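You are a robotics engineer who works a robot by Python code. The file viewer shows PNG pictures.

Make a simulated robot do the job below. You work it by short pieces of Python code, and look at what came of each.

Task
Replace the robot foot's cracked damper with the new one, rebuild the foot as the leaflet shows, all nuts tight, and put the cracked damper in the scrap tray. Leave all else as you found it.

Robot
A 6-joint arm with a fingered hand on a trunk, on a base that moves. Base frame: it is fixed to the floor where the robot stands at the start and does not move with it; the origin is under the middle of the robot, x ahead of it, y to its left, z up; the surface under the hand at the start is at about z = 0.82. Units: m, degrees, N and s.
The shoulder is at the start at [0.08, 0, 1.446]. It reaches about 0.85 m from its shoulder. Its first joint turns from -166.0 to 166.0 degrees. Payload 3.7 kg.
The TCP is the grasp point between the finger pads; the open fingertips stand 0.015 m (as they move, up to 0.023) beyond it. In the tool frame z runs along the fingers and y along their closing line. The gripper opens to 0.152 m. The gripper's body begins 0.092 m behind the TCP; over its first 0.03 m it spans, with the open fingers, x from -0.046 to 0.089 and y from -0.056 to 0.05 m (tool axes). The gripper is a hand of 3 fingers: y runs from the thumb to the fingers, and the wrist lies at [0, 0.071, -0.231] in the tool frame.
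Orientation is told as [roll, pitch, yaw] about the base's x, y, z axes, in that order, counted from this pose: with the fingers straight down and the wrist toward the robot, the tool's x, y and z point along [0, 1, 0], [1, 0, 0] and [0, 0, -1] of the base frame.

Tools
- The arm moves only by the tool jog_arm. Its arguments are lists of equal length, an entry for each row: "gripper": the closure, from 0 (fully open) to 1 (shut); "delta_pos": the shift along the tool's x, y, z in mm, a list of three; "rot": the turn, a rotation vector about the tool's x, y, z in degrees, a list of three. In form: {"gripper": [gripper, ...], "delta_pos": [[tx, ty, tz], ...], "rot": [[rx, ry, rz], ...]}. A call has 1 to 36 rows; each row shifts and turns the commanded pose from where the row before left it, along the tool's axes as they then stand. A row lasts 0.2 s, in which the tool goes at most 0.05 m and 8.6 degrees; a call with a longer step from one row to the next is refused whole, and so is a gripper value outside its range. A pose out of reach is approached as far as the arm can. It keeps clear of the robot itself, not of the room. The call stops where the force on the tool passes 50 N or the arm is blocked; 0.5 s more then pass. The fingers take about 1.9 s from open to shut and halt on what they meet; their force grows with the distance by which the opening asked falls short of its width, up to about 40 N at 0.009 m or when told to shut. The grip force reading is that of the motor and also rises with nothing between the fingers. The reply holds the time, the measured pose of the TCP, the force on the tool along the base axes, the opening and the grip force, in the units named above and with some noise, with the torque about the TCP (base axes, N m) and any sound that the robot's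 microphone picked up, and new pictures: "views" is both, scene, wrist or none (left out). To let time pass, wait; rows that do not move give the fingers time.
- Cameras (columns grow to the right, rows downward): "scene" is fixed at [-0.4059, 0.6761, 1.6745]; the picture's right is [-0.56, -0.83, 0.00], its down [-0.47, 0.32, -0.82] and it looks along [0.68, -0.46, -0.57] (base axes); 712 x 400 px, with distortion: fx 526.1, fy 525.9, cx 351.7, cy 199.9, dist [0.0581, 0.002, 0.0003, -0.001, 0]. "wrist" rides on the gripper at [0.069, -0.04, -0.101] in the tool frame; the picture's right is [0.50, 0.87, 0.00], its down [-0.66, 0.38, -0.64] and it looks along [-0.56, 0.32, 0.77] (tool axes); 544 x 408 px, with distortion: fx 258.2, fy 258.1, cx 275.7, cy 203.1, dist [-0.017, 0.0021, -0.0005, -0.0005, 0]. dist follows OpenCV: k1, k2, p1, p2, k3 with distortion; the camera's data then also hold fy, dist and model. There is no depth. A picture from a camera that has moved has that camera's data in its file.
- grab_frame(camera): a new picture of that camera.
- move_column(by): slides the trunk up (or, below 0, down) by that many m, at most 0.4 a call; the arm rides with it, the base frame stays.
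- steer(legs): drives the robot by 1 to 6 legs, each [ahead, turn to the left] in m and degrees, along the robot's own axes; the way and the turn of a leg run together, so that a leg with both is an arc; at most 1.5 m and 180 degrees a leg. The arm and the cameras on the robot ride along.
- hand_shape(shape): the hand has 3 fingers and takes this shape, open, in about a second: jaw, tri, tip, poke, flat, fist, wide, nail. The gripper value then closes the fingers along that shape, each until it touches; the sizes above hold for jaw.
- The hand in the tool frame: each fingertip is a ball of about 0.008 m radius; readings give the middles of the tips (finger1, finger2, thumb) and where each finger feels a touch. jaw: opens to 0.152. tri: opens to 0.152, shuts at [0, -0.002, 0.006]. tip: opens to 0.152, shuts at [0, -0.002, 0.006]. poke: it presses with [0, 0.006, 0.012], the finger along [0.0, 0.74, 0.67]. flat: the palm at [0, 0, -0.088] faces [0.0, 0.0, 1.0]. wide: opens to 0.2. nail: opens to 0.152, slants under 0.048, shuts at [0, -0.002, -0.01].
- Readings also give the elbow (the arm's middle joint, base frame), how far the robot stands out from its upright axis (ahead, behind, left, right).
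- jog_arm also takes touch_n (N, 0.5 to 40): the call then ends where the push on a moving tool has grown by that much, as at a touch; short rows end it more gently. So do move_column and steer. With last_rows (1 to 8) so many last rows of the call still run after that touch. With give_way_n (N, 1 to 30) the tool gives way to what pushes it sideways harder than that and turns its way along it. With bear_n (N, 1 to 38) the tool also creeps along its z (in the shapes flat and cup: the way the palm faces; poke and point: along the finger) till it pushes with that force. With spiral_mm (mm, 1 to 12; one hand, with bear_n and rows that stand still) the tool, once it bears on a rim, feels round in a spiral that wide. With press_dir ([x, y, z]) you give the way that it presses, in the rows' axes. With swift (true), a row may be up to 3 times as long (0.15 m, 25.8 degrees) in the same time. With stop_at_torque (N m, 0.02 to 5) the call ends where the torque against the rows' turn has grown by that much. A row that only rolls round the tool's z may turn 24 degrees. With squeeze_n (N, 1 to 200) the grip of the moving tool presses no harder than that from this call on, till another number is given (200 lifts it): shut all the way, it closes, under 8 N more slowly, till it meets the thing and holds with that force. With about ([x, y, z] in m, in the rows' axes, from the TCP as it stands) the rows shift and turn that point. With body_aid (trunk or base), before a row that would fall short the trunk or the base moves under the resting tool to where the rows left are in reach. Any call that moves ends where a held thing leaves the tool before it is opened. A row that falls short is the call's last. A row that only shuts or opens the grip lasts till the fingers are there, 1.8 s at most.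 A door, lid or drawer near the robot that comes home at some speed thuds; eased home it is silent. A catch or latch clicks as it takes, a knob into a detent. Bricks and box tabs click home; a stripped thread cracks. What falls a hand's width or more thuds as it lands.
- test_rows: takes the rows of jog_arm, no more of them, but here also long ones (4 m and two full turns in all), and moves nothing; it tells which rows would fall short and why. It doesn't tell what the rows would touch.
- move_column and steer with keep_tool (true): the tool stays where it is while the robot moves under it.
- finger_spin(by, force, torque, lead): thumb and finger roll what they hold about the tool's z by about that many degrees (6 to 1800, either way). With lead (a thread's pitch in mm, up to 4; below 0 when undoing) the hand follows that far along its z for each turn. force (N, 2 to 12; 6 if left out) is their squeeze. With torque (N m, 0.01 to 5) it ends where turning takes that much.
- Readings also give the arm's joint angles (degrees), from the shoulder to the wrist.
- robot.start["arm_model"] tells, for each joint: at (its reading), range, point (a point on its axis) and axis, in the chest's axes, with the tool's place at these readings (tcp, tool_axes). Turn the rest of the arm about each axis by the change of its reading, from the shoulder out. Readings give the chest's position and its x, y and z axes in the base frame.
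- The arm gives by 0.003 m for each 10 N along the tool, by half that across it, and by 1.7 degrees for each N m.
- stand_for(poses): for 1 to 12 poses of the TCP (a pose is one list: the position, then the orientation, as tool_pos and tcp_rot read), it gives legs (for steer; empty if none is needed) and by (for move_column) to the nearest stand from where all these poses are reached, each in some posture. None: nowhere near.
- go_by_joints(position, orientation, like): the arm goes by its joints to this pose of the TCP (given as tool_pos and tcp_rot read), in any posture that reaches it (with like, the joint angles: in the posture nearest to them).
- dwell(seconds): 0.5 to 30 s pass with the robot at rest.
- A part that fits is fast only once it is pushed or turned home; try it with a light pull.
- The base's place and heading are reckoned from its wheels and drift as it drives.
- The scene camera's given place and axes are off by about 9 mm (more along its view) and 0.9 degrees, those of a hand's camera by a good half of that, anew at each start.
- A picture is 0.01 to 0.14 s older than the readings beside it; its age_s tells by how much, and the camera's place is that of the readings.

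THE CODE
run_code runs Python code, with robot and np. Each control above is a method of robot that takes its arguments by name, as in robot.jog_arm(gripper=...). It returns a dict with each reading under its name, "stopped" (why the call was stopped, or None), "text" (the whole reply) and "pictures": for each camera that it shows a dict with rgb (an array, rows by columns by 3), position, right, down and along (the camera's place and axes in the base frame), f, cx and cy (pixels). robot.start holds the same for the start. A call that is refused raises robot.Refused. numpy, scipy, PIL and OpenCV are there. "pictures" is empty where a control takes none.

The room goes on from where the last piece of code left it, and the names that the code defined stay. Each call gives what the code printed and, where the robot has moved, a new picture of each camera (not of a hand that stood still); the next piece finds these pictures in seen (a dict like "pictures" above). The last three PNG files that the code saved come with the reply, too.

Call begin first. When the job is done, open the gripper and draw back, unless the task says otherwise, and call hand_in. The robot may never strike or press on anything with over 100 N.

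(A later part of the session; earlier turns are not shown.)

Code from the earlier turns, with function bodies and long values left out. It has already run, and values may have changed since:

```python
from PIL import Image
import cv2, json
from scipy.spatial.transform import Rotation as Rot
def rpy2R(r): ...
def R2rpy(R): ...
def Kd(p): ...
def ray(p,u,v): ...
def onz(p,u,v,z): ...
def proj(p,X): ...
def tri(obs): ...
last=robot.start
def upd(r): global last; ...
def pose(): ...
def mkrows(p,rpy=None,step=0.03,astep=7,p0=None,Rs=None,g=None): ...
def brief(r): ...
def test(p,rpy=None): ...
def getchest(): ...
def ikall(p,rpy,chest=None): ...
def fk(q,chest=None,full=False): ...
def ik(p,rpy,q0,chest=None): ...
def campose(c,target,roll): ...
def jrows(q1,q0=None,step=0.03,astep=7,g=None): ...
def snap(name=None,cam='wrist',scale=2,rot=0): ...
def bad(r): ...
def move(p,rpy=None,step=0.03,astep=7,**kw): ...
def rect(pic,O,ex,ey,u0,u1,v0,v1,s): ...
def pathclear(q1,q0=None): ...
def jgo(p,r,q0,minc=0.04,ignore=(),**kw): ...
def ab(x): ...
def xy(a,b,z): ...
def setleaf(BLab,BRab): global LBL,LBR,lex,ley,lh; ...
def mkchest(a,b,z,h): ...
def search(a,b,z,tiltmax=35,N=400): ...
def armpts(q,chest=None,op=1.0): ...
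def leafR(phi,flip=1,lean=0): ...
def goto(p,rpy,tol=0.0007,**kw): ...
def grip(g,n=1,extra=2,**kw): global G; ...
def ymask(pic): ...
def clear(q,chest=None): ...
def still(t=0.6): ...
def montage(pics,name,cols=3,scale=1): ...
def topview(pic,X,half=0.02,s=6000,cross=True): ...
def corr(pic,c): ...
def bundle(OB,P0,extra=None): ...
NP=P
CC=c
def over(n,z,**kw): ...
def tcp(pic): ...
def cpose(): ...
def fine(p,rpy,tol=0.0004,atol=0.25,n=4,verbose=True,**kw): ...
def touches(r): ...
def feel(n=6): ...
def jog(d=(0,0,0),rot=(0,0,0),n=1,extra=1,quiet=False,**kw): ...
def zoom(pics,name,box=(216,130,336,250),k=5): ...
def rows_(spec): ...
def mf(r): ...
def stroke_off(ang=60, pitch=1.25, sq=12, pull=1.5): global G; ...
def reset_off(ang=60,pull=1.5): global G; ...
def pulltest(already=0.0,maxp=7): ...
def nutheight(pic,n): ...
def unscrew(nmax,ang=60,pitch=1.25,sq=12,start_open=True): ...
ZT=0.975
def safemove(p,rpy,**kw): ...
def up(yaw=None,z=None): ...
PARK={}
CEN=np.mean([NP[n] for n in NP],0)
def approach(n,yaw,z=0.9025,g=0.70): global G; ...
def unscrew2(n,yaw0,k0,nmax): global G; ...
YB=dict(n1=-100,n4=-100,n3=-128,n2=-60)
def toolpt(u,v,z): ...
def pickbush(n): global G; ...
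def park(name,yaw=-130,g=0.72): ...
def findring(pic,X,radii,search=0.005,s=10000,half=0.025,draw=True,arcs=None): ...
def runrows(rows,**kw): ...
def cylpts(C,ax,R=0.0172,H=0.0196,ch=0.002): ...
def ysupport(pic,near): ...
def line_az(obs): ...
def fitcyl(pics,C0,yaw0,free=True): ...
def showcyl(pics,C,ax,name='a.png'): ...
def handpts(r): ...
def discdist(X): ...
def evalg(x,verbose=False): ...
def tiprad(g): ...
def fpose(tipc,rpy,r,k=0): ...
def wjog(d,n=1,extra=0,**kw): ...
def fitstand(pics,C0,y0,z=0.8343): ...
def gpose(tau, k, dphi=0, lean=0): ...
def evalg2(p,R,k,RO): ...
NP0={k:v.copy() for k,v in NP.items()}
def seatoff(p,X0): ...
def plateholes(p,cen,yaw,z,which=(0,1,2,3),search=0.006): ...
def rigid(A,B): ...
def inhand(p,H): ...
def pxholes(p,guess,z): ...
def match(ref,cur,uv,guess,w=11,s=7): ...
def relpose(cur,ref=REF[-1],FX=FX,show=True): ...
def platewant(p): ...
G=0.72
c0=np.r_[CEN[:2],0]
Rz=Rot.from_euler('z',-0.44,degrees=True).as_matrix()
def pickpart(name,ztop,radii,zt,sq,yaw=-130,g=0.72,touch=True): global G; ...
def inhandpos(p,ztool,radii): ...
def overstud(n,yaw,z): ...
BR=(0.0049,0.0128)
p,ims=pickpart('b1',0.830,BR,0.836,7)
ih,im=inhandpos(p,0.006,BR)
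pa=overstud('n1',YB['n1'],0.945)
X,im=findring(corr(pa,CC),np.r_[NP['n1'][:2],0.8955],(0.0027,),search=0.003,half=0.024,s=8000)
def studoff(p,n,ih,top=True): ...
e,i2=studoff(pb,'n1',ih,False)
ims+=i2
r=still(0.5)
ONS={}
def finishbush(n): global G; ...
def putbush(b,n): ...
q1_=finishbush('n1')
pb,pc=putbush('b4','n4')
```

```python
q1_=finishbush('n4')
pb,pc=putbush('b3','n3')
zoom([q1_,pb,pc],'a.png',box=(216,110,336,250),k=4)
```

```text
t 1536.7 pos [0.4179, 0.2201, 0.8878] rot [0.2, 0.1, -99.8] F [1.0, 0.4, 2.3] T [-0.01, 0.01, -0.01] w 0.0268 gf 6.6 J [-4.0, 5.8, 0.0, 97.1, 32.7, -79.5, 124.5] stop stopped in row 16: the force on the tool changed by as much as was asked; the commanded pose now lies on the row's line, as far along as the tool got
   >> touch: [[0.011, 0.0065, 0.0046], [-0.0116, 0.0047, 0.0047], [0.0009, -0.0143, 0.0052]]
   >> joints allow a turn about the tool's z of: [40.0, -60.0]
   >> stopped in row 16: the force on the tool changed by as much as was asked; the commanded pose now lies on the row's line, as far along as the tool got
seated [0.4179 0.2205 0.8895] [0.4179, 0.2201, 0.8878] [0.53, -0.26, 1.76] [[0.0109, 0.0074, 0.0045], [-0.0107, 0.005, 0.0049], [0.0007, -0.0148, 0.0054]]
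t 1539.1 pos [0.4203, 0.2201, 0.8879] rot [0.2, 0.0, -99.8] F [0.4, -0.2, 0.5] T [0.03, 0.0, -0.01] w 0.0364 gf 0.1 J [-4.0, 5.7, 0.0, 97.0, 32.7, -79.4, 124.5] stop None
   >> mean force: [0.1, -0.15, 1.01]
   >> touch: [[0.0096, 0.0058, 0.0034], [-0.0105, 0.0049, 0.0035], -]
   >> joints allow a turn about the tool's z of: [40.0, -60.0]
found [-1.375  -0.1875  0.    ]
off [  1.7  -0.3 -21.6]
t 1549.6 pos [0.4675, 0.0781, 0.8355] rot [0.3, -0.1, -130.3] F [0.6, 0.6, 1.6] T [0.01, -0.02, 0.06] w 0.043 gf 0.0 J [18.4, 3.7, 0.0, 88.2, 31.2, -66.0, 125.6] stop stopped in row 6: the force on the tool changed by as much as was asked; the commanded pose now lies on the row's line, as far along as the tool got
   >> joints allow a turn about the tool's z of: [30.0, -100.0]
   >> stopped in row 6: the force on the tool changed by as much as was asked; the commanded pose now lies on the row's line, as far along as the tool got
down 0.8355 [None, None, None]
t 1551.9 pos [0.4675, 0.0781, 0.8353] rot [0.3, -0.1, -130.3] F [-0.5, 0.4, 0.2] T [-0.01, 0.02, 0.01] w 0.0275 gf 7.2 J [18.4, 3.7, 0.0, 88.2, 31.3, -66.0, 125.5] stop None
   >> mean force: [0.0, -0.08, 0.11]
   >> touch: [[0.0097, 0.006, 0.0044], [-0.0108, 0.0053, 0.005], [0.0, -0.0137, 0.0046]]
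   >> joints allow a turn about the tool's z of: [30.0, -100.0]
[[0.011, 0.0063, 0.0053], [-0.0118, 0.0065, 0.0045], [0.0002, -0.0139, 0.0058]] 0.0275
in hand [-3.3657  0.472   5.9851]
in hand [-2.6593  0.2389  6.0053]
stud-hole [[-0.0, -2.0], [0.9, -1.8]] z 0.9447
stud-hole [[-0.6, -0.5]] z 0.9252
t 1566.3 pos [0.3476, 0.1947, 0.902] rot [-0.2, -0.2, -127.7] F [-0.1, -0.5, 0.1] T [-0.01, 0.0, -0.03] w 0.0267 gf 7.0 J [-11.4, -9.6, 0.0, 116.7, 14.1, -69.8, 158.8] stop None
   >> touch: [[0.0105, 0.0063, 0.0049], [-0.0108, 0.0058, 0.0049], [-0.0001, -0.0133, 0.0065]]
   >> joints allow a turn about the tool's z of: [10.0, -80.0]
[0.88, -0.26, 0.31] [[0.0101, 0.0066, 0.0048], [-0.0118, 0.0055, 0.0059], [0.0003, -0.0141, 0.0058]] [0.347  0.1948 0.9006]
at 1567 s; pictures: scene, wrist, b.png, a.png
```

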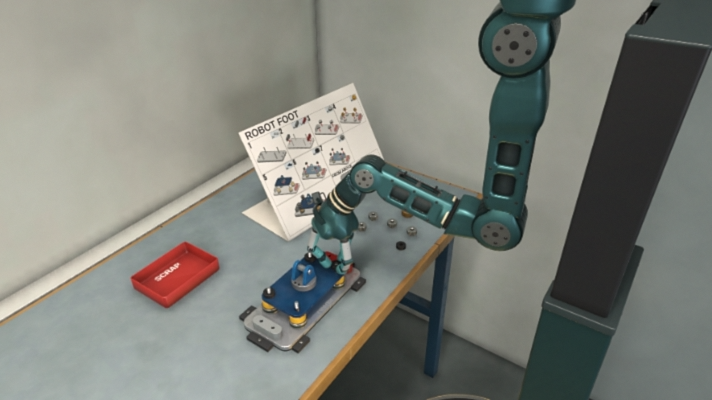

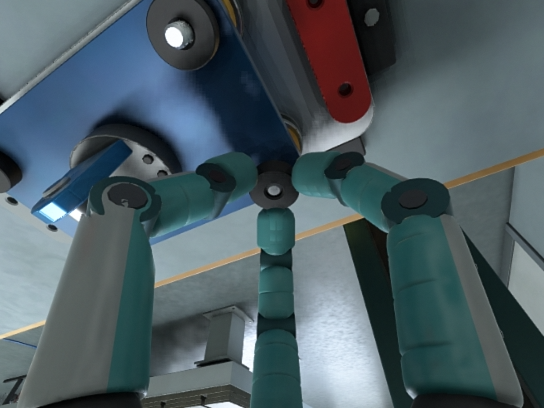

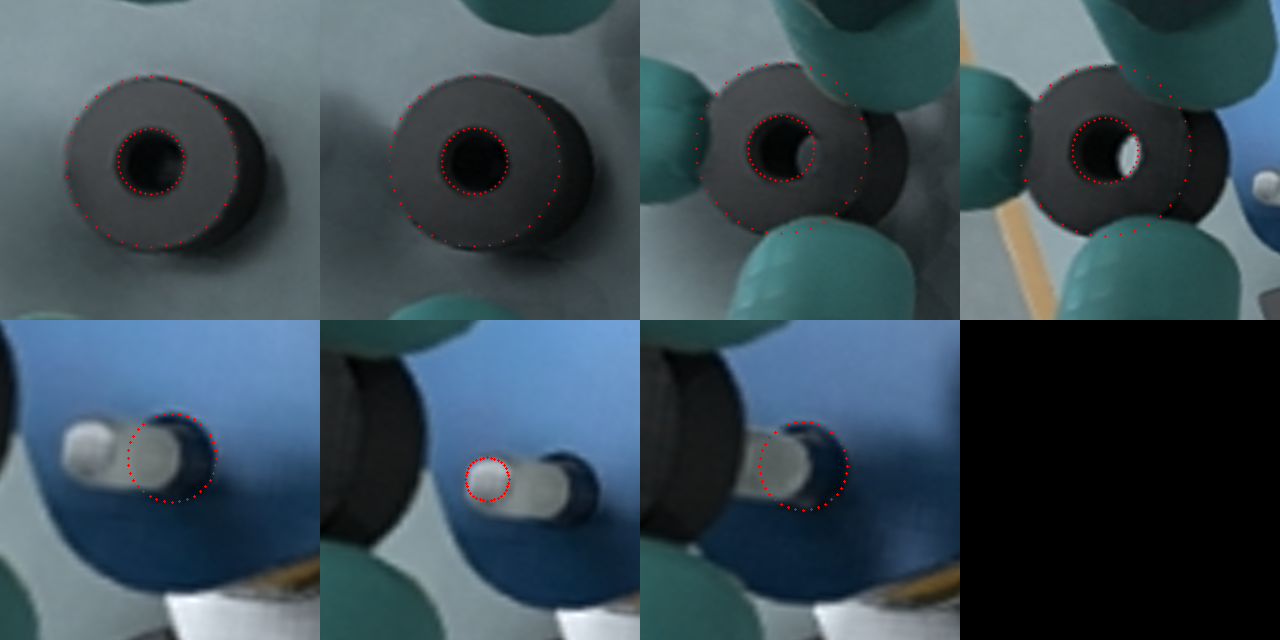

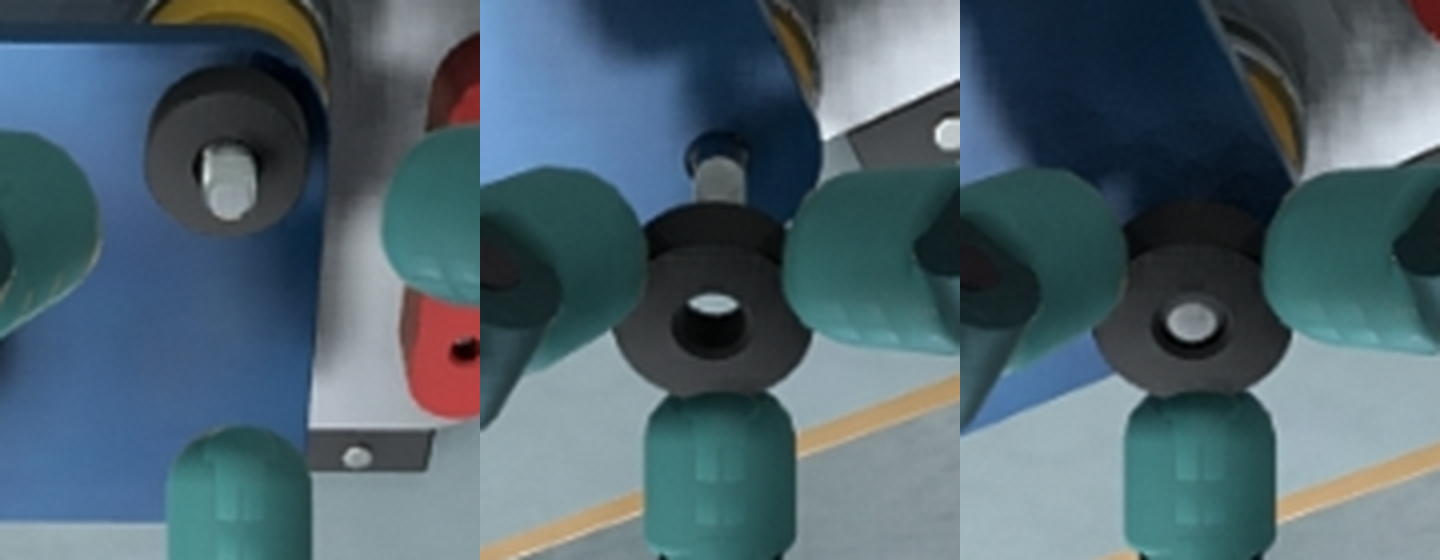

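```python
def finishbush(n):
    global G
    r=wjog([0,0,-0.015],n=16,touch_n=2.5,quiet=True);r=still(0.5);p=snap();pp,R=tcp(p);print('seated',pp,r['tool_pos'],r['mean force'],touches(r))
    assert pp[2]<0.8925
    ONS[n]=pp
    wjog([0,0,0.0008],n=1,extra=1,quiet=True)
    G=0.82;r=grip(0.72,2,2)
    assert all(t is None or t[2]>0.012 for t in touches(r)),touches(r)
    wjog([0,0,0.04],n=6,extra=1,quiet=True,touch_n=5);return snap()
q1_=finishbush('n3')
pb,pc=putbush('b2','n2')
zoom([q1_,pb,pc],'a.png',box=(216,110,336,250),k=4)
```

```text
t 1570.9 pos [0.3467, 0.1947, 0.8892] rot [-0.2, -0.2, -127.7] F [-0.3, 0.1, 0.8] T [0.0, -0.02, 0.02] w 0.0269 gf 7.4 J [-11.5, -9.9, 0.0, 114.2, 14.3, -67.0, 158.2] stop stopped in row 16: the force on the tool changed by as much as was asked; the commanded pose now lies on the row's line, as far along as the tool got
   >> touch: [[0.0099, 0.0052, 0.0044], [-0.0113, 0.0061, 0.0051], [-0.0001, -0.0143, 0.0058]]
   >> joints allow a turn about the tool's z of: [10.0, -80.0]
   >> stopped in row 16: the force on the tool changed by as much as was asked; the commanded pose now lies on the row's line, as far along as the tool got
seated [0.3483 0.1959 0.8892] [0.3466, 0.1947, 0.8893] [0.0, -0.17, 0.87] [[0.0101, 0.0058, 0.0058], [-0.0108, 0.0057, 0.0057], [0.0014, -0.0134, 0.0049]]
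t 1574.2 pos [0.3466, 0.1946, 0.8896] rot [-0.1, 0.0, -127.7] F [-0.2, 0.3, 2.9] T [0.04, -0.04, -0.02] w 0.0421 gf 0.1 J [-11.5, -9.9, 0.0, 114.3, 14.4, -67.0, 158.2] stop None
   >> mean force: [-0.24, -0.06, 1.14]
   >> touch: [-, -, [0.0009, -0.0314, 0.0165]]
   >> joints allow a turn about the tool's z of: [10.0, -80.0]
found [-5.0625  1.5     0.    ]
off [ -0.1  -0.8 -21. ]
t 1585.4 pos [0.3724, -0.0194, 0.8348] rot [0.0, 0.0, -130.0] F [0.6, -0.3, -0.1] T [-0.04, 0.01, 0.0] w 0.043 gf 0.0 J [41.7, -9.5, 0.0, 102.3, 38.2, -80.5, 106.0] stop stopped in row 6: the force on the tool changed by as much as was asked; the commanded pose now lies on the row's line, as far along as the tool got
   >> joints allow a turn about the tool's z of: [50.0, -60.0]
   >> stopped in row 6: the force on the tool changed by as much as was asked; the commanded pose now lies on the row's line, as far along as the tool got
down 0.8348 [None, None, None]
t 1588.1 pos [0.3725, -0.0194, 0.8347] rot [0.0, 0.0, -130.0] F [0.3, 0.5, 0.4] T [0.0, -0.01, 0.0] w 0.026 gf 7.2 J [41.7, -9.5, 0.0, 102.3, 38.2, -80.5, 106.0] stop None
   >> mean force: [0.12, -0.07, 0.14]
   >> touch: [[0.0102, 0.0062, 0.0059], [-0.0101, 0.0055, 0.0057], [-0.0006, -0.0139, 0.0066]]
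   >> joints allow a turn about the tool's z of: [50.0, -60.0]
[[0.0094, 0.0062, 0.0057], [-0.0098, 0.0055, 0.0054], [0.0, -0.0135, 0.0062]] 0.026
in hand [-2.6739 -0.3676  5.9983]
in hand [-1.9948 -0.7962  6.0124]
stud-hole [[-0.8, -2.1], [0.9, -0.3]] z 0.9451
stud-hole [[-2.4, -0.9]] z 0.9238
t 1603.5 pos [0.3003, 0.3253, 0.9086] rot [0.1, 0.0, -59.9] F [0.3, 0.0, 0.8] T [-0.02, -0.05, -0.02] w 0.0272 gf 6.9 J [-26.8, 7.7, 0.0, 99.0, 38.0, -92.4, 113.3] stop stopped in row 12: the force on the tool changed by as much as was asked; the commanded pose now lies on the row's line, as far along as the tool got
   >> touch: [[0.0098, 0.0067, 0.006], [-0.0104, 0.0063, 0.0065], [0.0005, -0.0141, 0.0045]]
   >> joints allow a turn about the tool's z of: [50.0, -40.0]
   >> stopped in row 12: the force on the tool changed by as much as was asked; the commanded pose now lies on the row's line, as far along as the tool got
[0.7, -0.35, 0.29] [[0.0094, 0.0055, 0.006], [-0.0096, 0.0066, 0.0062], [0.0005, -0.0134, 0.0057]] [0.3013 0.3258 0.9085]
at 1604 s; pictures: scene, wrist, b.png, a.png
```

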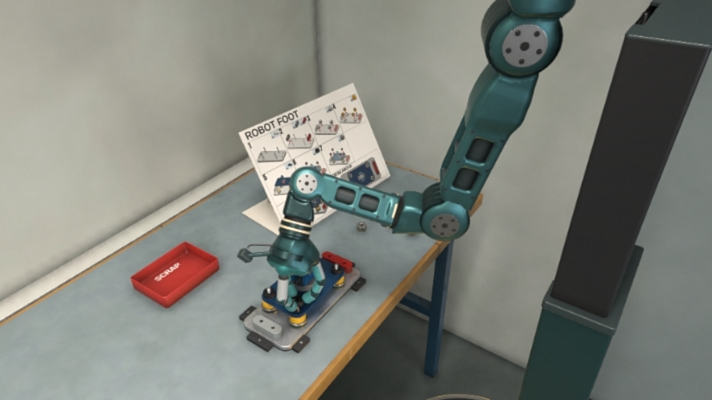

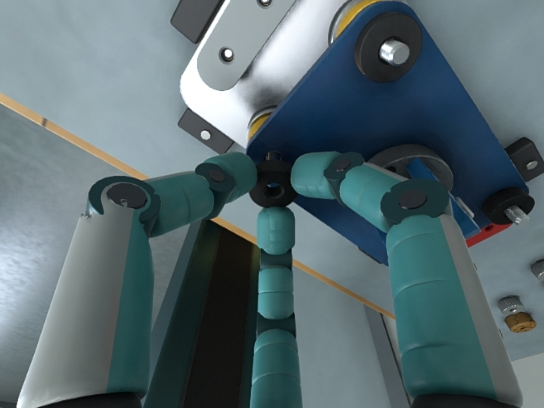

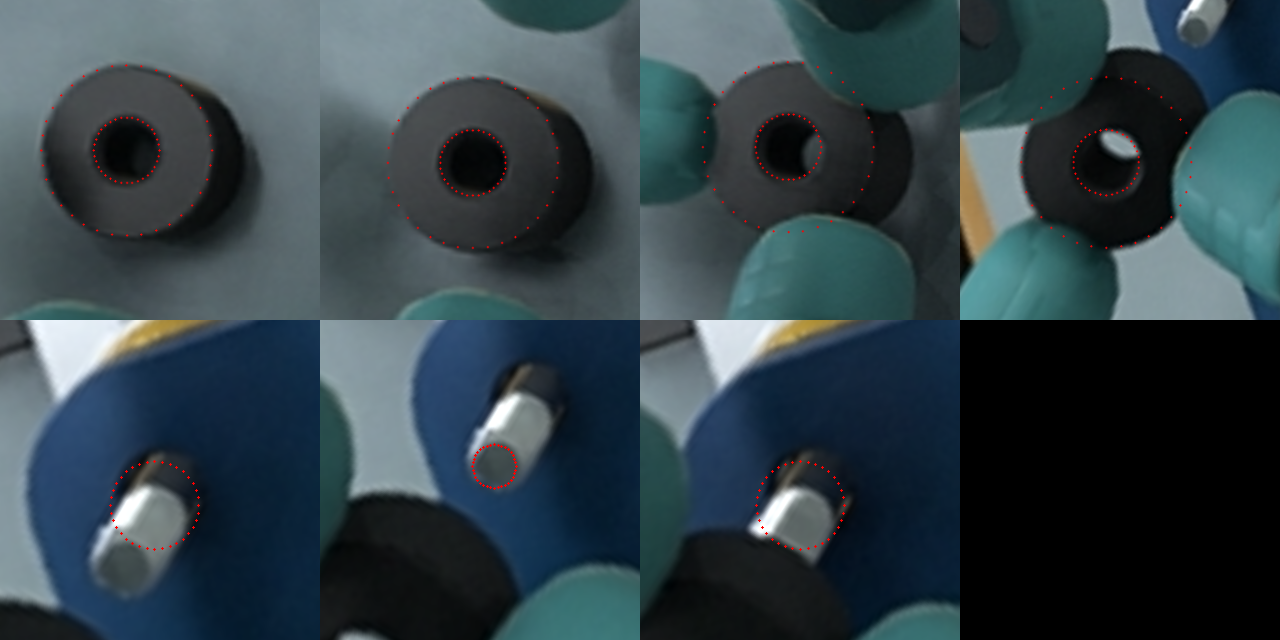

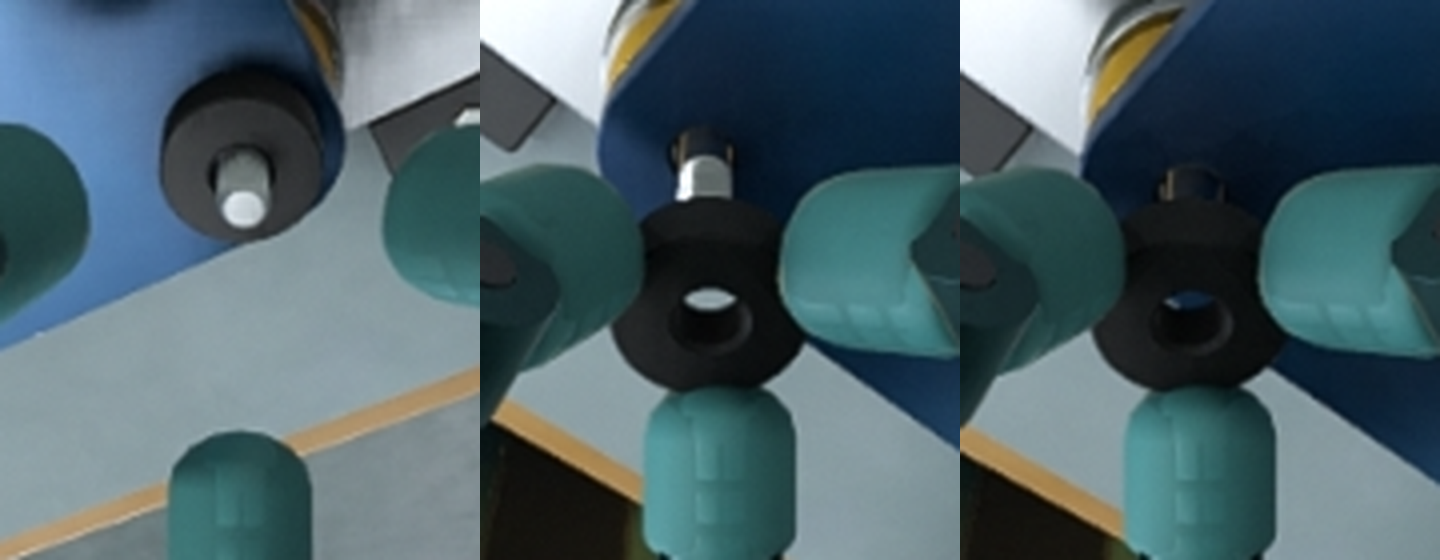

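```python
r=wjog([0.0008,0.0008,0.0005],n=1,extra=2,quiet=True);print(mf(r))
r=wjog([0,0,-0.008],n=12,touch_n=3);r=still(0.5);pc2=snap();print(r['mean force'],touches(r),tcp(pc2)[0])
zoom([pc,pc2],'a.png',box=(216,110,336,250),k=5)
```

```text
[ 0.09 -0.21  0.25]
t 1606.4 pos [0.3006, 0.3261, 0.9073] rot [0.1, 0.0, -59.9] F [1.0, -0.3, 0.0] T [-0.02, -0.04, 0.01] w 0.0271 gf 7.4 J [-26.8, 7.8, 0.0, 98.5, 38.0, -92.1, 113.0] stop stopped in row 6: the force on the tool changed by as much as was asked; the commanded pose now lies on the row's line, as far along as the tool got
   >> touch: [[0.0102, 0.0054, 0.0061], [-0.0097, 0.0049, 0.0068], [-0.0003, -0.0141, 0.005]]
   >> joints allow a turn about the tool's z of: [50.0, -40.0]
   >> stopped in row 6: the force on the tool changed by as much as was asked; the commanded pose now lies on the row's line, as far along as the tool got
[1.04, -0.04, -0.01] [[0.0105, 0.0063, 0.0059], [-0.0102, 0.0058, 0.0064], [0.0003, -0.0141, 0.0058]] [0.3008 0.3267 0.907 ]
at 1607 s; pictures: scene, wrist, a.png
```

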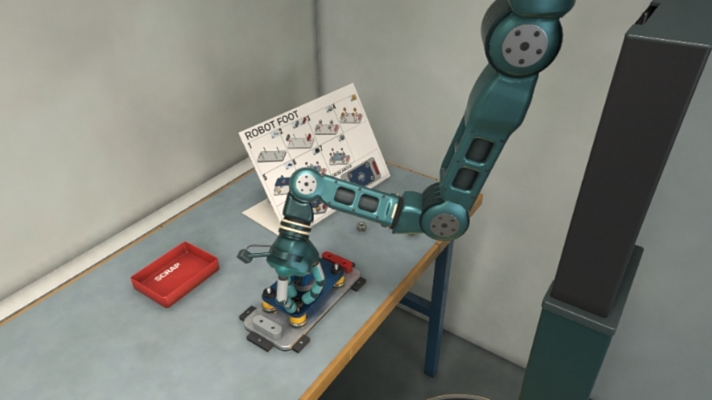

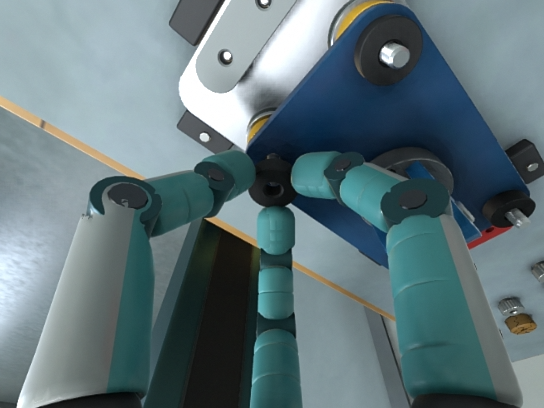

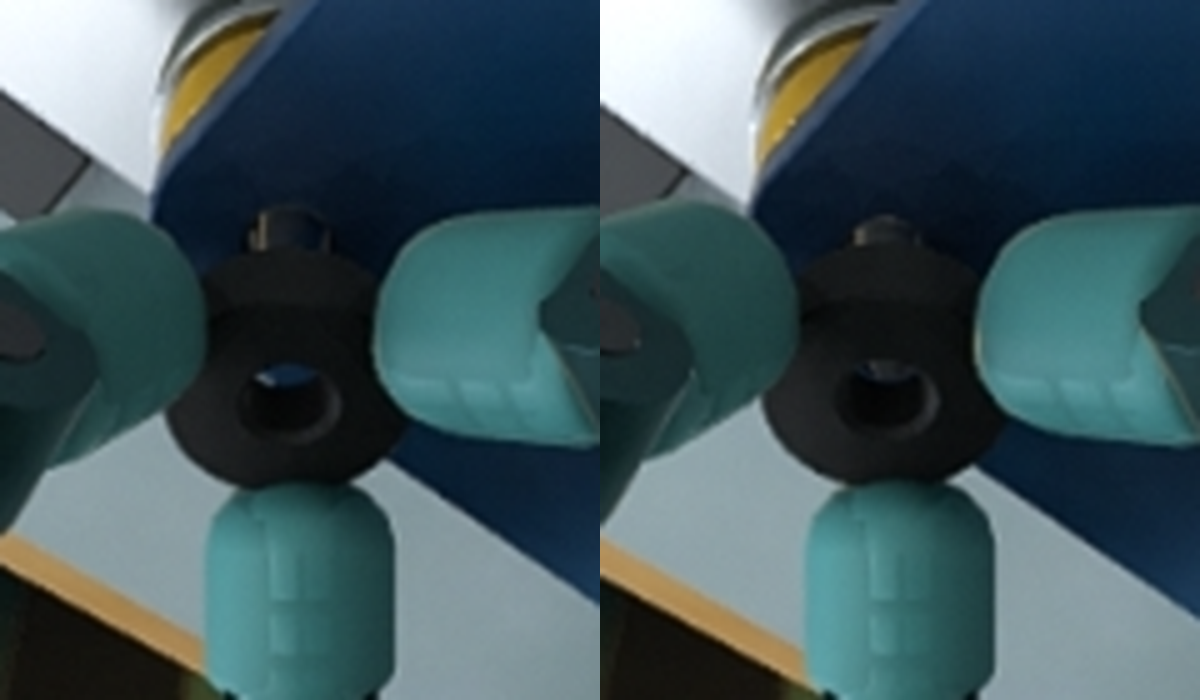

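```python
r=wjog([0.001,0.0004,0.0],n=1,extra=2,quiet=True);print(mf(r))
r=wjog([0,0,-0.007],n=10,touch_n=4);r=still(0.5);pc3=snap();print(r['mean force'],touches(r),tcp(pc3)[0])
zoom([pc2,pc3],'a.png',box=(216,110,336,250),k=5)
```

```text
[-0.16 -0.23  0.46]
t 1609.3 pos [0.3019, 0.3272, 0.908] rot [0.1, -0.1, -59.9] F [0.7, 1.1, 1.9] T [0.04, -0.01, 0.03] w 0.0218 gf 7.0 J [-26.7, 8.0, 0.0, 98.3, 38.0, -92.1, 113.0] stop stopped in row 5: the force on the tool changed by as much as was asked; the commanded pose now lies on the row's line, as far along as the tool got
   >> touch: [[0.0092, 0.004, 0.0068], [-0.0049, 0.0094, 0.0126], [0.0003, -0.0118, 0.0063]]
   >> joints allow a turn about the tool's z of: [50.0, -40.0]
   >> stopped in row 5: the force on the tool changed by as much as was asked; the commanded pose now lies on the row's line, as far along as the tool got
[0.71, 0.84, 2.77] [[0.0092, 0.0048, 0.0051], [-0.0048, 0.0085, 0.0113], [0.0001, -0.0125, 0.0066]] [0.301  0.3268 0.9073]
at 1610 s; pictures: scene, wrist, a.png
```

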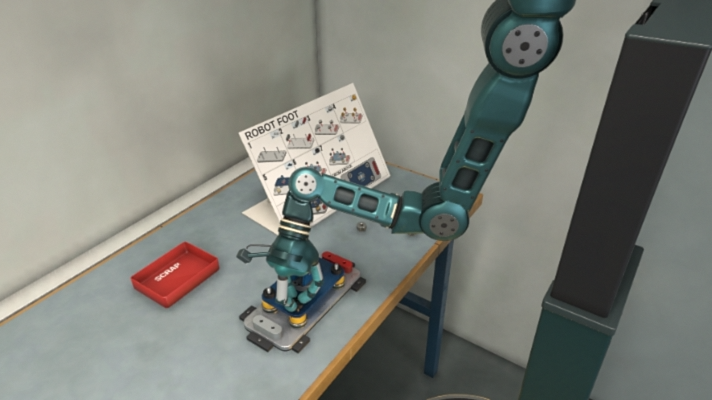

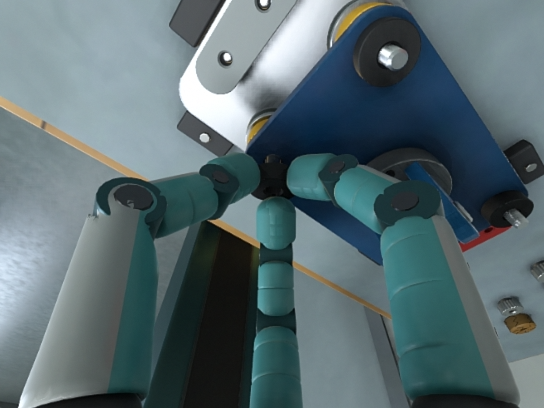

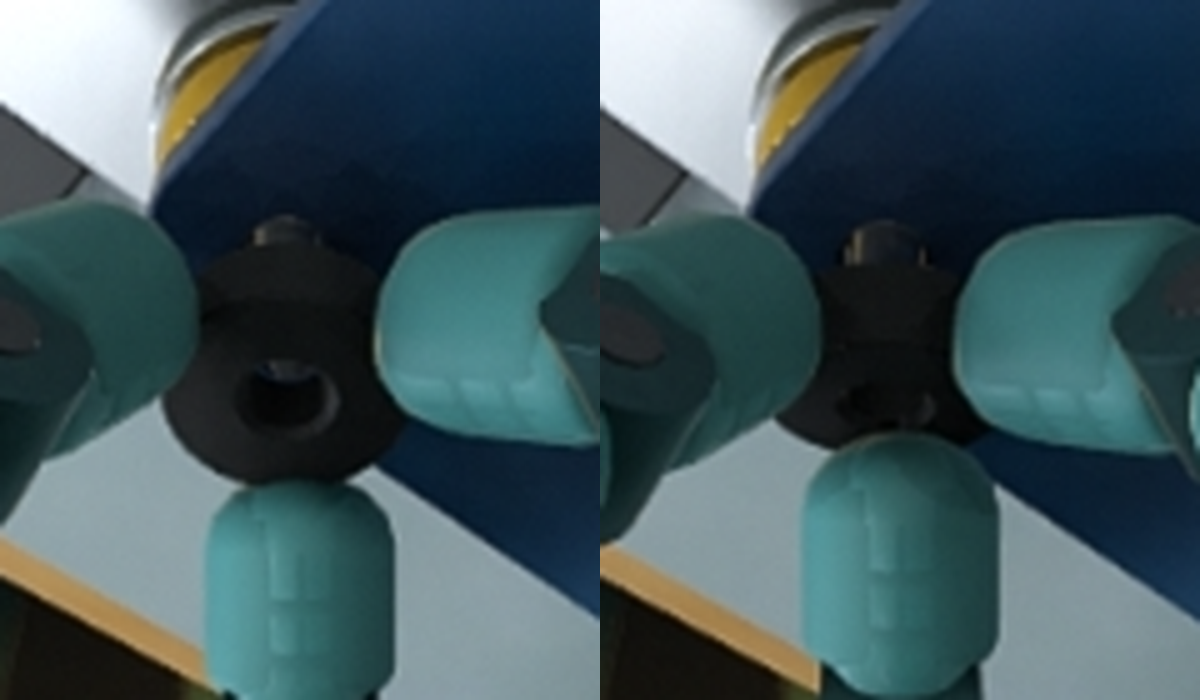

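```python
def bright(p,g=0.5): 
    q=dict(p);q['rgb']=(255*(p['rgb']/255.)**g).astype(np.uint8);return q
def avgsnap(n=4):
    P=[snap() for i in range(n)];q=dict(P[0]);q['rgb']=np.mean([p['rgb'] for p in P],0).round().astype(np.uint8);return q
pa=avgsnap()
zoom([bright(pc2),bright(pa)],'a.png',box=(240,140,310,215),k=10)
print(last['fingertips'])
snap('b.png','scene',1);s=Image.open('b.png').crop((255,255,345,345)).resize((900,900),Image.LANCZOS);s.save('b.png')
```

```text
[[0.0131, 0.0076, 0.0046], [-0.0103, 0.0056, 0.0035], [-0.0001, -0.0178, 0.0057]]
at 1610 s; pictures: a.png, b.png
```

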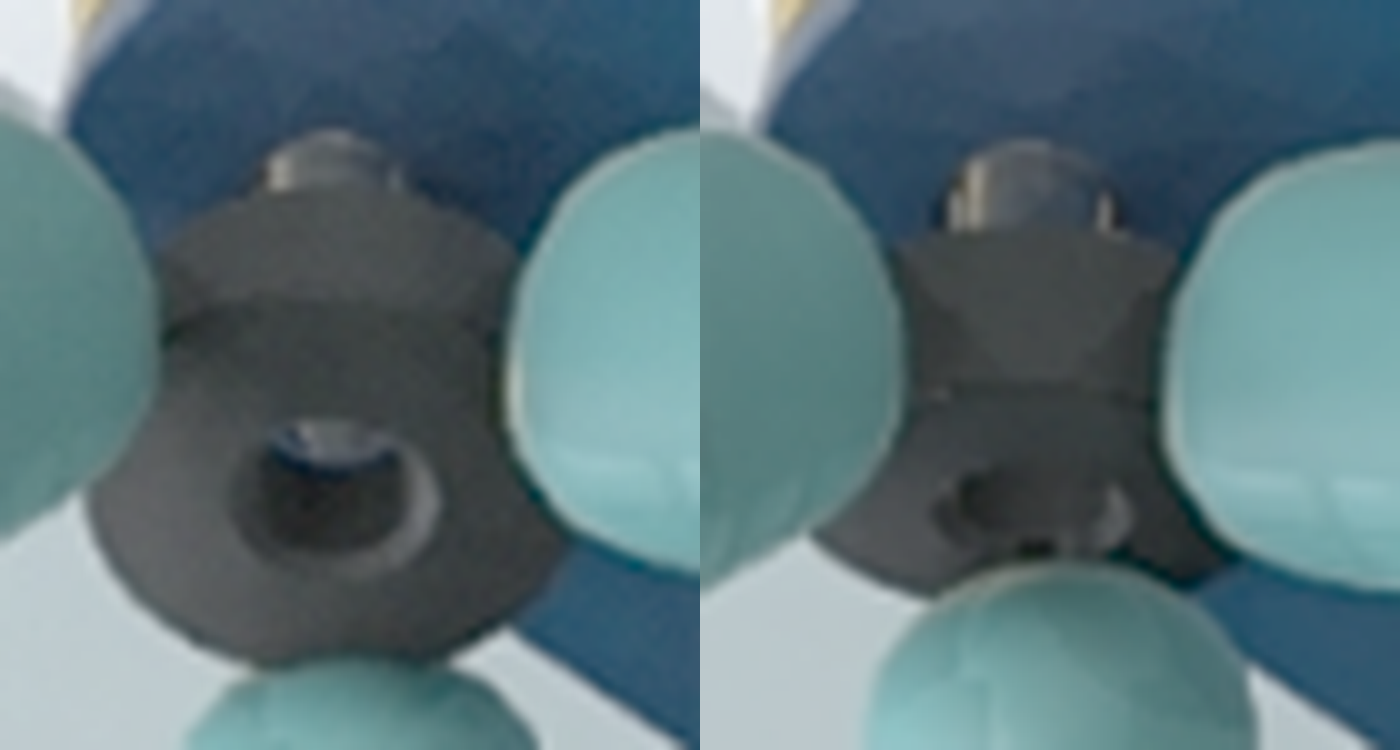

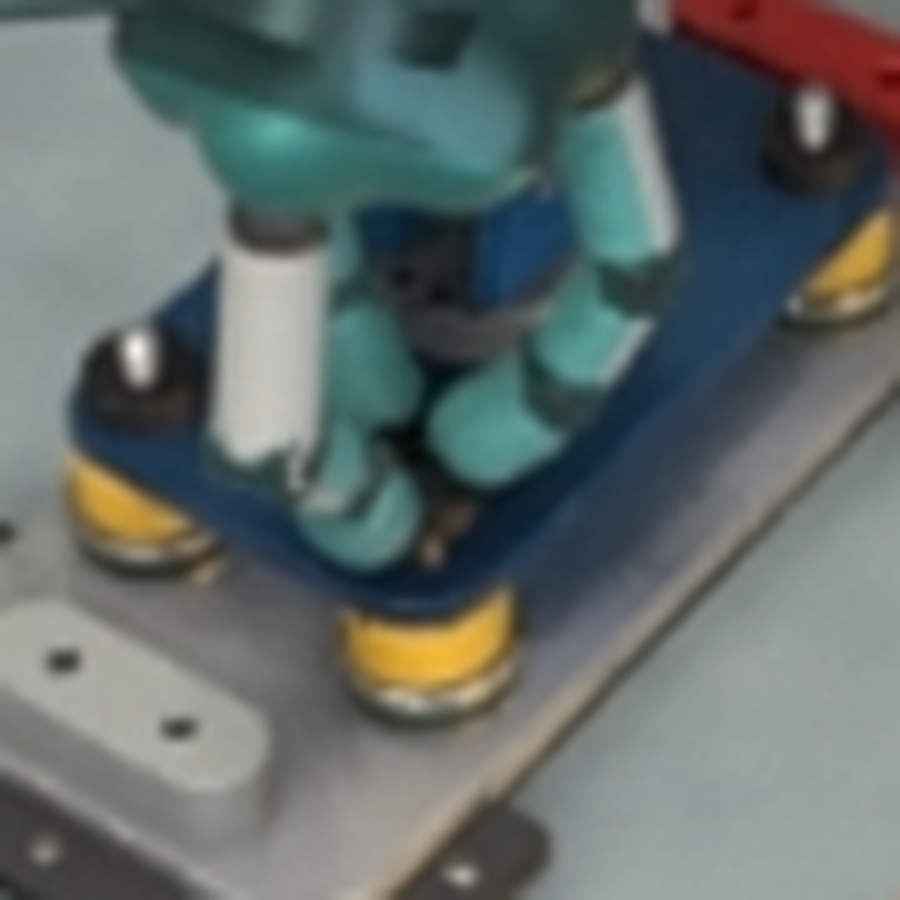

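```python
r=wjog([0,0,0.0007],n=1,extra=2,quiet=True);print(mf(r),touches(r),r['width'])
G=0.87
r=grip(0.795,4,3);pa=avgsnap(3)
print(last['fingertips'],r['text'].count('sound'))
zoom([bright(pa)],'a.png',box=(230,120,320,220),k=9)
```

```text
[0.49 0.81 0.97] [[0.0083, 0.0044, 0.0063], [-0.0066, 0.0102, 0.0137], [-0.0002, -0.0126, 0.0072]] 0.0216
t 1612.6 pos [0.3018, 0.3271, 0.9081] rot [0.1, -0.1, -59.9] F [-0.7, -0.1, 0.3] T [-0.02, -0.02, -0.02] w 0.0322 gf 0.0 J [-26.7, 7.9, 0.0, 98.4, 38.0, -92.1, 113.0] stop None
   >> mean force: [0.02, -0.01, 0.37]
   >> joints allow a turn about the tool's z of: [50.0, -40.0]
[[0.0198, 0.0113, 0.0064], [-0.0197, 0.0119, 0.0056], [-0.0004, -0.0246, 0.0067]] 0
at 1613 s; pictures: scene, wrist, a.png
```

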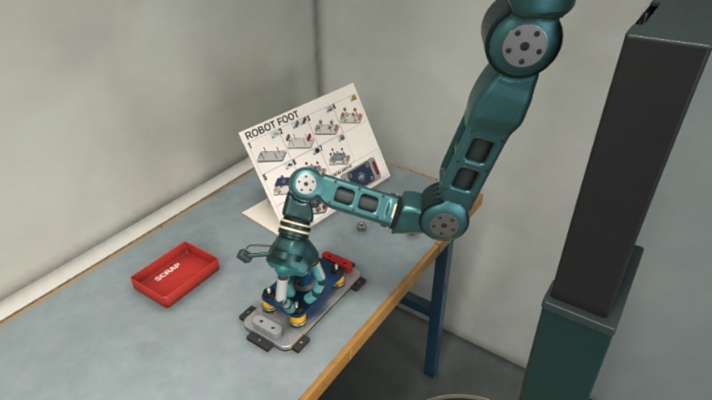

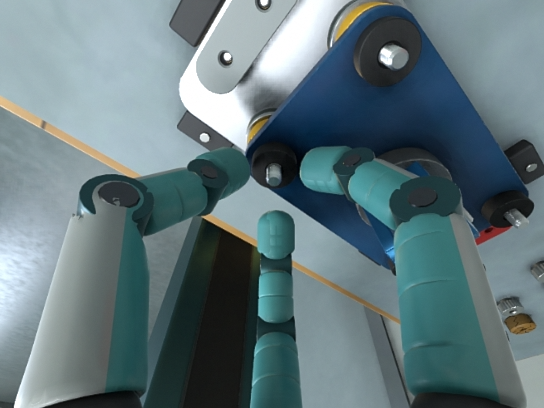

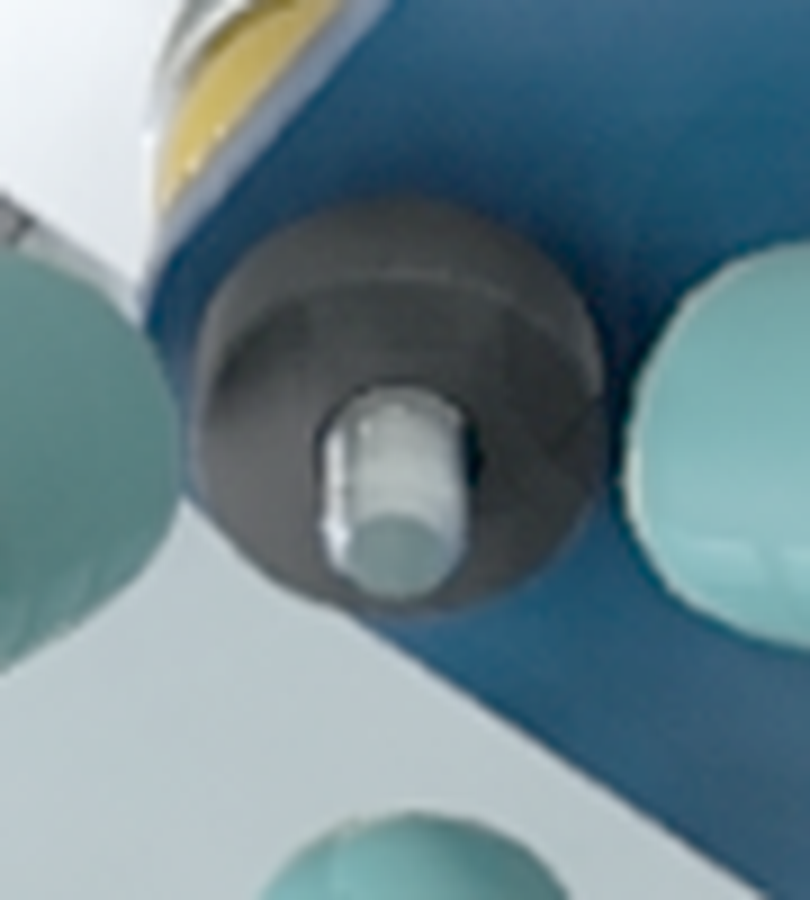

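```python
def studbush(p,n,sr=0.004):
    c=corr(p,CC);X0=NP[n][:2]+[-0.001,-0.001]
    Xt,i1=findring(c,np.r_[X0,0.8955],(0.0027,),search=sr,half=0.02,s=8000)
    Xb,i2=findring(corr(bright(p),CC),np.r_[Xt[:2],0.884],(0.0128,),search=0.002,half=0.02,s=8000)
    return Xt,Xb,[i1,i2]
Xt,Xb,ims=studbush(pa,'n2');print(Xt,Xb,ONS,NP)
G=0.72
r=wjog([0,0,0.03],n=5,extra=1,quiet=True,touch_n=5)
NR=(0.0045,0.0128)
p,i2=pickpart('n1',0.8385,NR,0.8385,12,touch=False);ims+=i2
ih,im=inhandpos(p,0.0,NR);print('in hand',ih*1000,last['fingertips']);ims.append(im)
montage([cv2.resize(i,(384,384)) for i in ims],'a.png',3)
zoom([p,PARK['n1'][1]],'b.png',box=(226,140,326,240),k=6)
```

```text
[0.2996 0.3275 0.8955] [0.2997 0.3264 0.884 ] {'n1': array([0.3719, 0.3539, 0.8903]), 'n4': array([0.4179, 0.2205, 0.8895]), 'n3': array([0.3483, 0.1959, 0.8892])} {'n1': array([0.3718, 0.3525, 0.9026]), 'n4': array([0.4177, 0.2218, 0.9022]), 'n2': array([0.3004, 0.3281, 0.9025]), 'n3': array([0.3464, 0.1968, 0.9022])}
found [-0.625 -1.5    0.   ]
off [ -0.9   0.6 -14.9]
t 1625.9 pos [0.5105, -0.0345, 0.838] rot [0.0, 0.2, -130.2] F [0.0, -0.4, 0.5] T [-0.02, -0.03, 0.02] w 0.0256 gf 8.6 J [36.2, 13.9, 0.0, 74.9, 37.9, -73.8, 108.1] stop None
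   >> mean force: [0.07, -0.02, -0.04]
   >> touch: [[0.0112, 0.0065, 0.0042], [-0.0107, 0.0071, 0.0057], [-0.0002, -0.0126, 0.0055]]
   >> joints allow a turn about the tool's z of: [50.0, -290.0]
[[0.0113, 0.0061, 0.0042], [-0.0113, 0.0062, 0.0051], [0.0001, -0.0134, 0.005]] 0.0256
in hand [-1.1889  0.4337 -0.0015] [[0.0157, 0.009, 0.0052], [-0.0158, 0.0101, 0.0044], [-0.0005, -0.0189, 0.005]]
at 1627 s; pictures: scene, wrist, a.png, b.png
```

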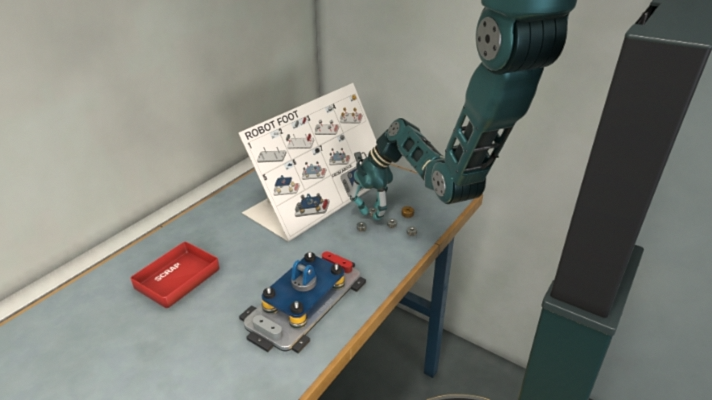

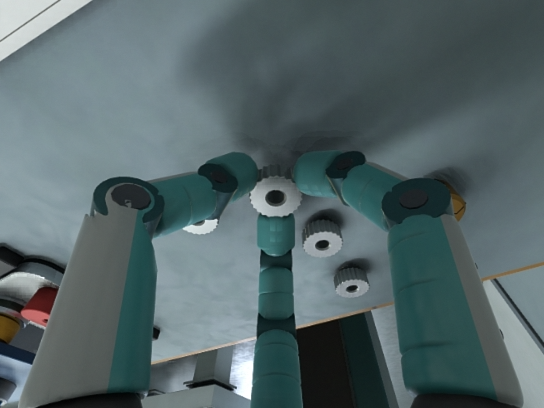

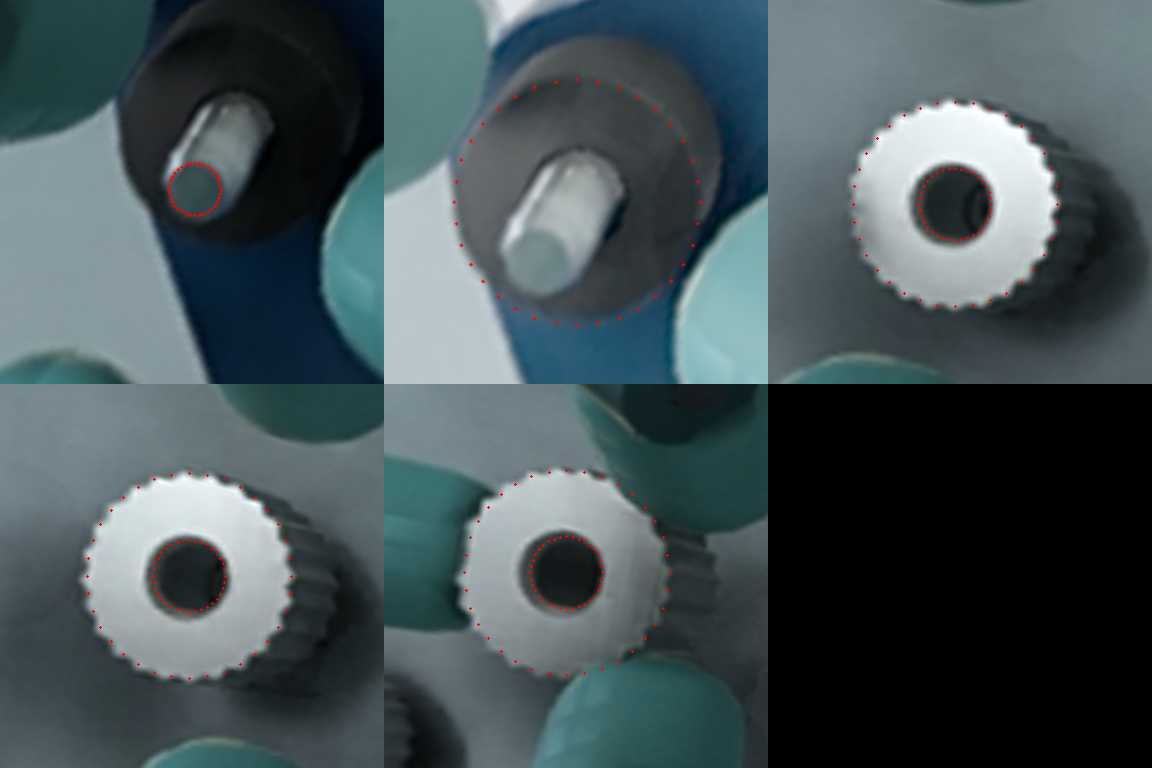

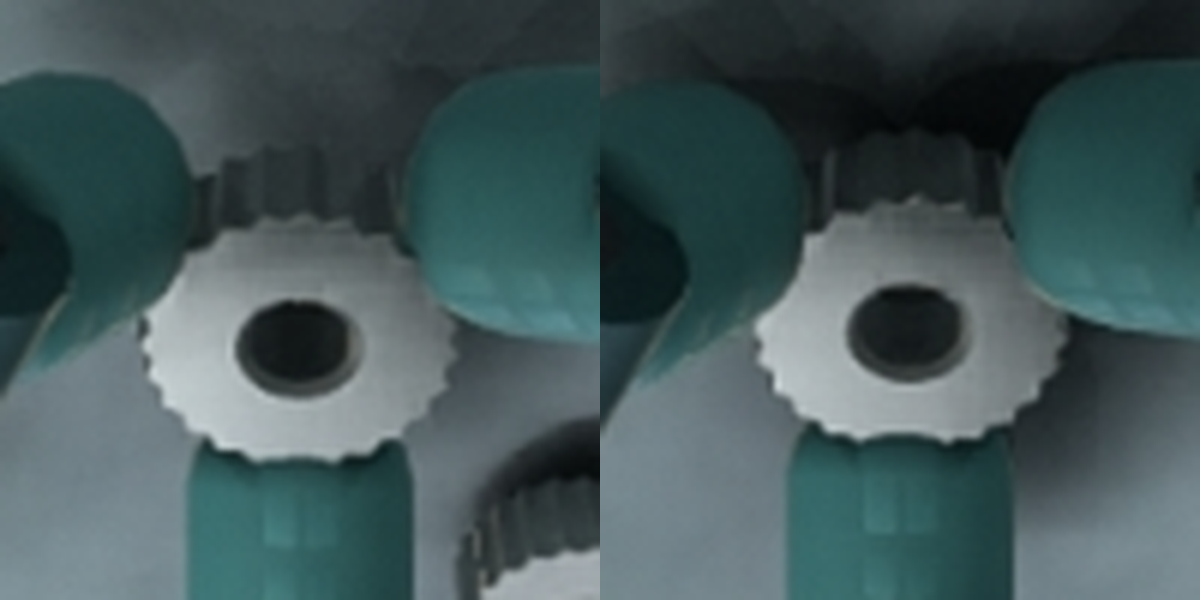

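```python
NR=(0.0053,0.0128)
YN={'n1':-56,'n4':-65,'n3':-68,'n2':-48}
def nutalign(n):
    yaw=YN[n];ims=[]
    p,R=pose();y=R2rpy(R)[2]
    safemove(np.r_[p[:2],0.97],[0,0,y],step=0.015,quiet=True)
    safemove(np.r_[NP[n][:2],0.965],[0,0,-90],step=0.02,quiet=True)
    safemove(np.r_[NP[n][:2],0.95],[0,0,yaw],step=0.01,quiet=True);still(0.5)
    for it in range(4):
        pa=avgsnap(2);pp,R=tcp(pa);ih,im=inhandpos(pa,0.0,NR)
        Xt,Xb,i2=studbush(pa,n,0.003);e=Xt-(pp+R@ih);e[2]=0;rp=R2rpy(R)
        print('ih',(ih*1000).round(1),'e',(e*1000).round(1),'bush-top',((Xb-Xt)*1000).round(1)[:2],'z',pp[2].round(4),rp.round(2))
        if it==0: ims+=[im]
        ims.append(i2[0])
        if it>0 and np.linalg.norm(e)<0.0007: break
        if it==3: break
        rv=np.degrees(cv2.Rodrigues(R.T@rpy2R([0,0,yaw]))[0][:,0])*(1 if it==0 else 0)
        jog(R.T@(e*(1 if it==0 else .8)+[0,0,-0.004])*1000,rot=rv,n=2,extra=2,quiet=True)
    montage([cv2.resize(i,(320,320)) for i in ims],'b.png',5)
    wjog(e*0.6+[0,0,0.918-pp[2]],n=8,extra=1,quiet=True,touch_n=3);pb=snap()
    r=wjog([0,0,-0.016],n=22,touch_n=3);r=still(0.5);pc=snap();print(r['mean force'],touches(r),tcp(pc)[0],R2rpy(tcp(pc)[1]))
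    zoom([pa,pb,pc],'a.png',box=(216,120,336,240),k=4)
nutalign('n1')
```

```text
ih [-1.6  1.   0. ] e [-0.9 -0.1  0. ] bush-top [-0.6 -0.6] z 0.9513 [ -0.25  -0.25 -55.59]
ih [-1.7  1.  -0. ] e [0.7 0.  0. ] bush-top [-0.5 -0.7] z 0.9482 [  0.28  -0.02 -56.06]
ih [-1.6  1.  -0. ] e [-0.1  2.   0. ] bush-top [ 0.4 -2.2] z 0.9426 [  0.27  -0.06 -56.05]
ih [-1.7  1.1 -0. ] e [ 0.8 -1.3  0. ] bush-top [-0.4 -0.6] z 0.9388 [  0.35  -0.05 -56.07]
t 1647.1 pos [0.3729, 0.3542, 0.9056] rot [0.4, 0.0, -56.1] F [0.6, -0.2, 0.0] T [0.02, 0.03, -0.05] w 0.0254 gf 10.4 J [-22.0, 20.6, 0.0, 79.5, 39.5, -92.3, 102.5] stop stopped in row 20: the force on the tool changed by as much as was asked; the commanded pose now lies on the row's line, as far along as the tool got
   >> touch: [[0.0116, 0.006, 0.0041], [-0.0119, 0.0067, 0.0047], [-0.0002, -0.0138, 0.0049]]
   >> joints allow a turn about the tool's z of: [60.0, -40.0]
   >> stopped in row 20: the force on the tool changed by as much as was asked; the commanded pose now lies on the row's line, as far along as the tool got
[0.41, -0.52, 0.39] [[0.0117, 0.0055, 0.0058], [-0.0123, 0.0075, 0.0049], [-0.0002, -0.0132, 0.0053]] [0.3723 0.3531 0.9043] [  0.2652  -0.0332 -56.0438]
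at 1648 s; pictures: scene, wrist, b.png, a.png
```

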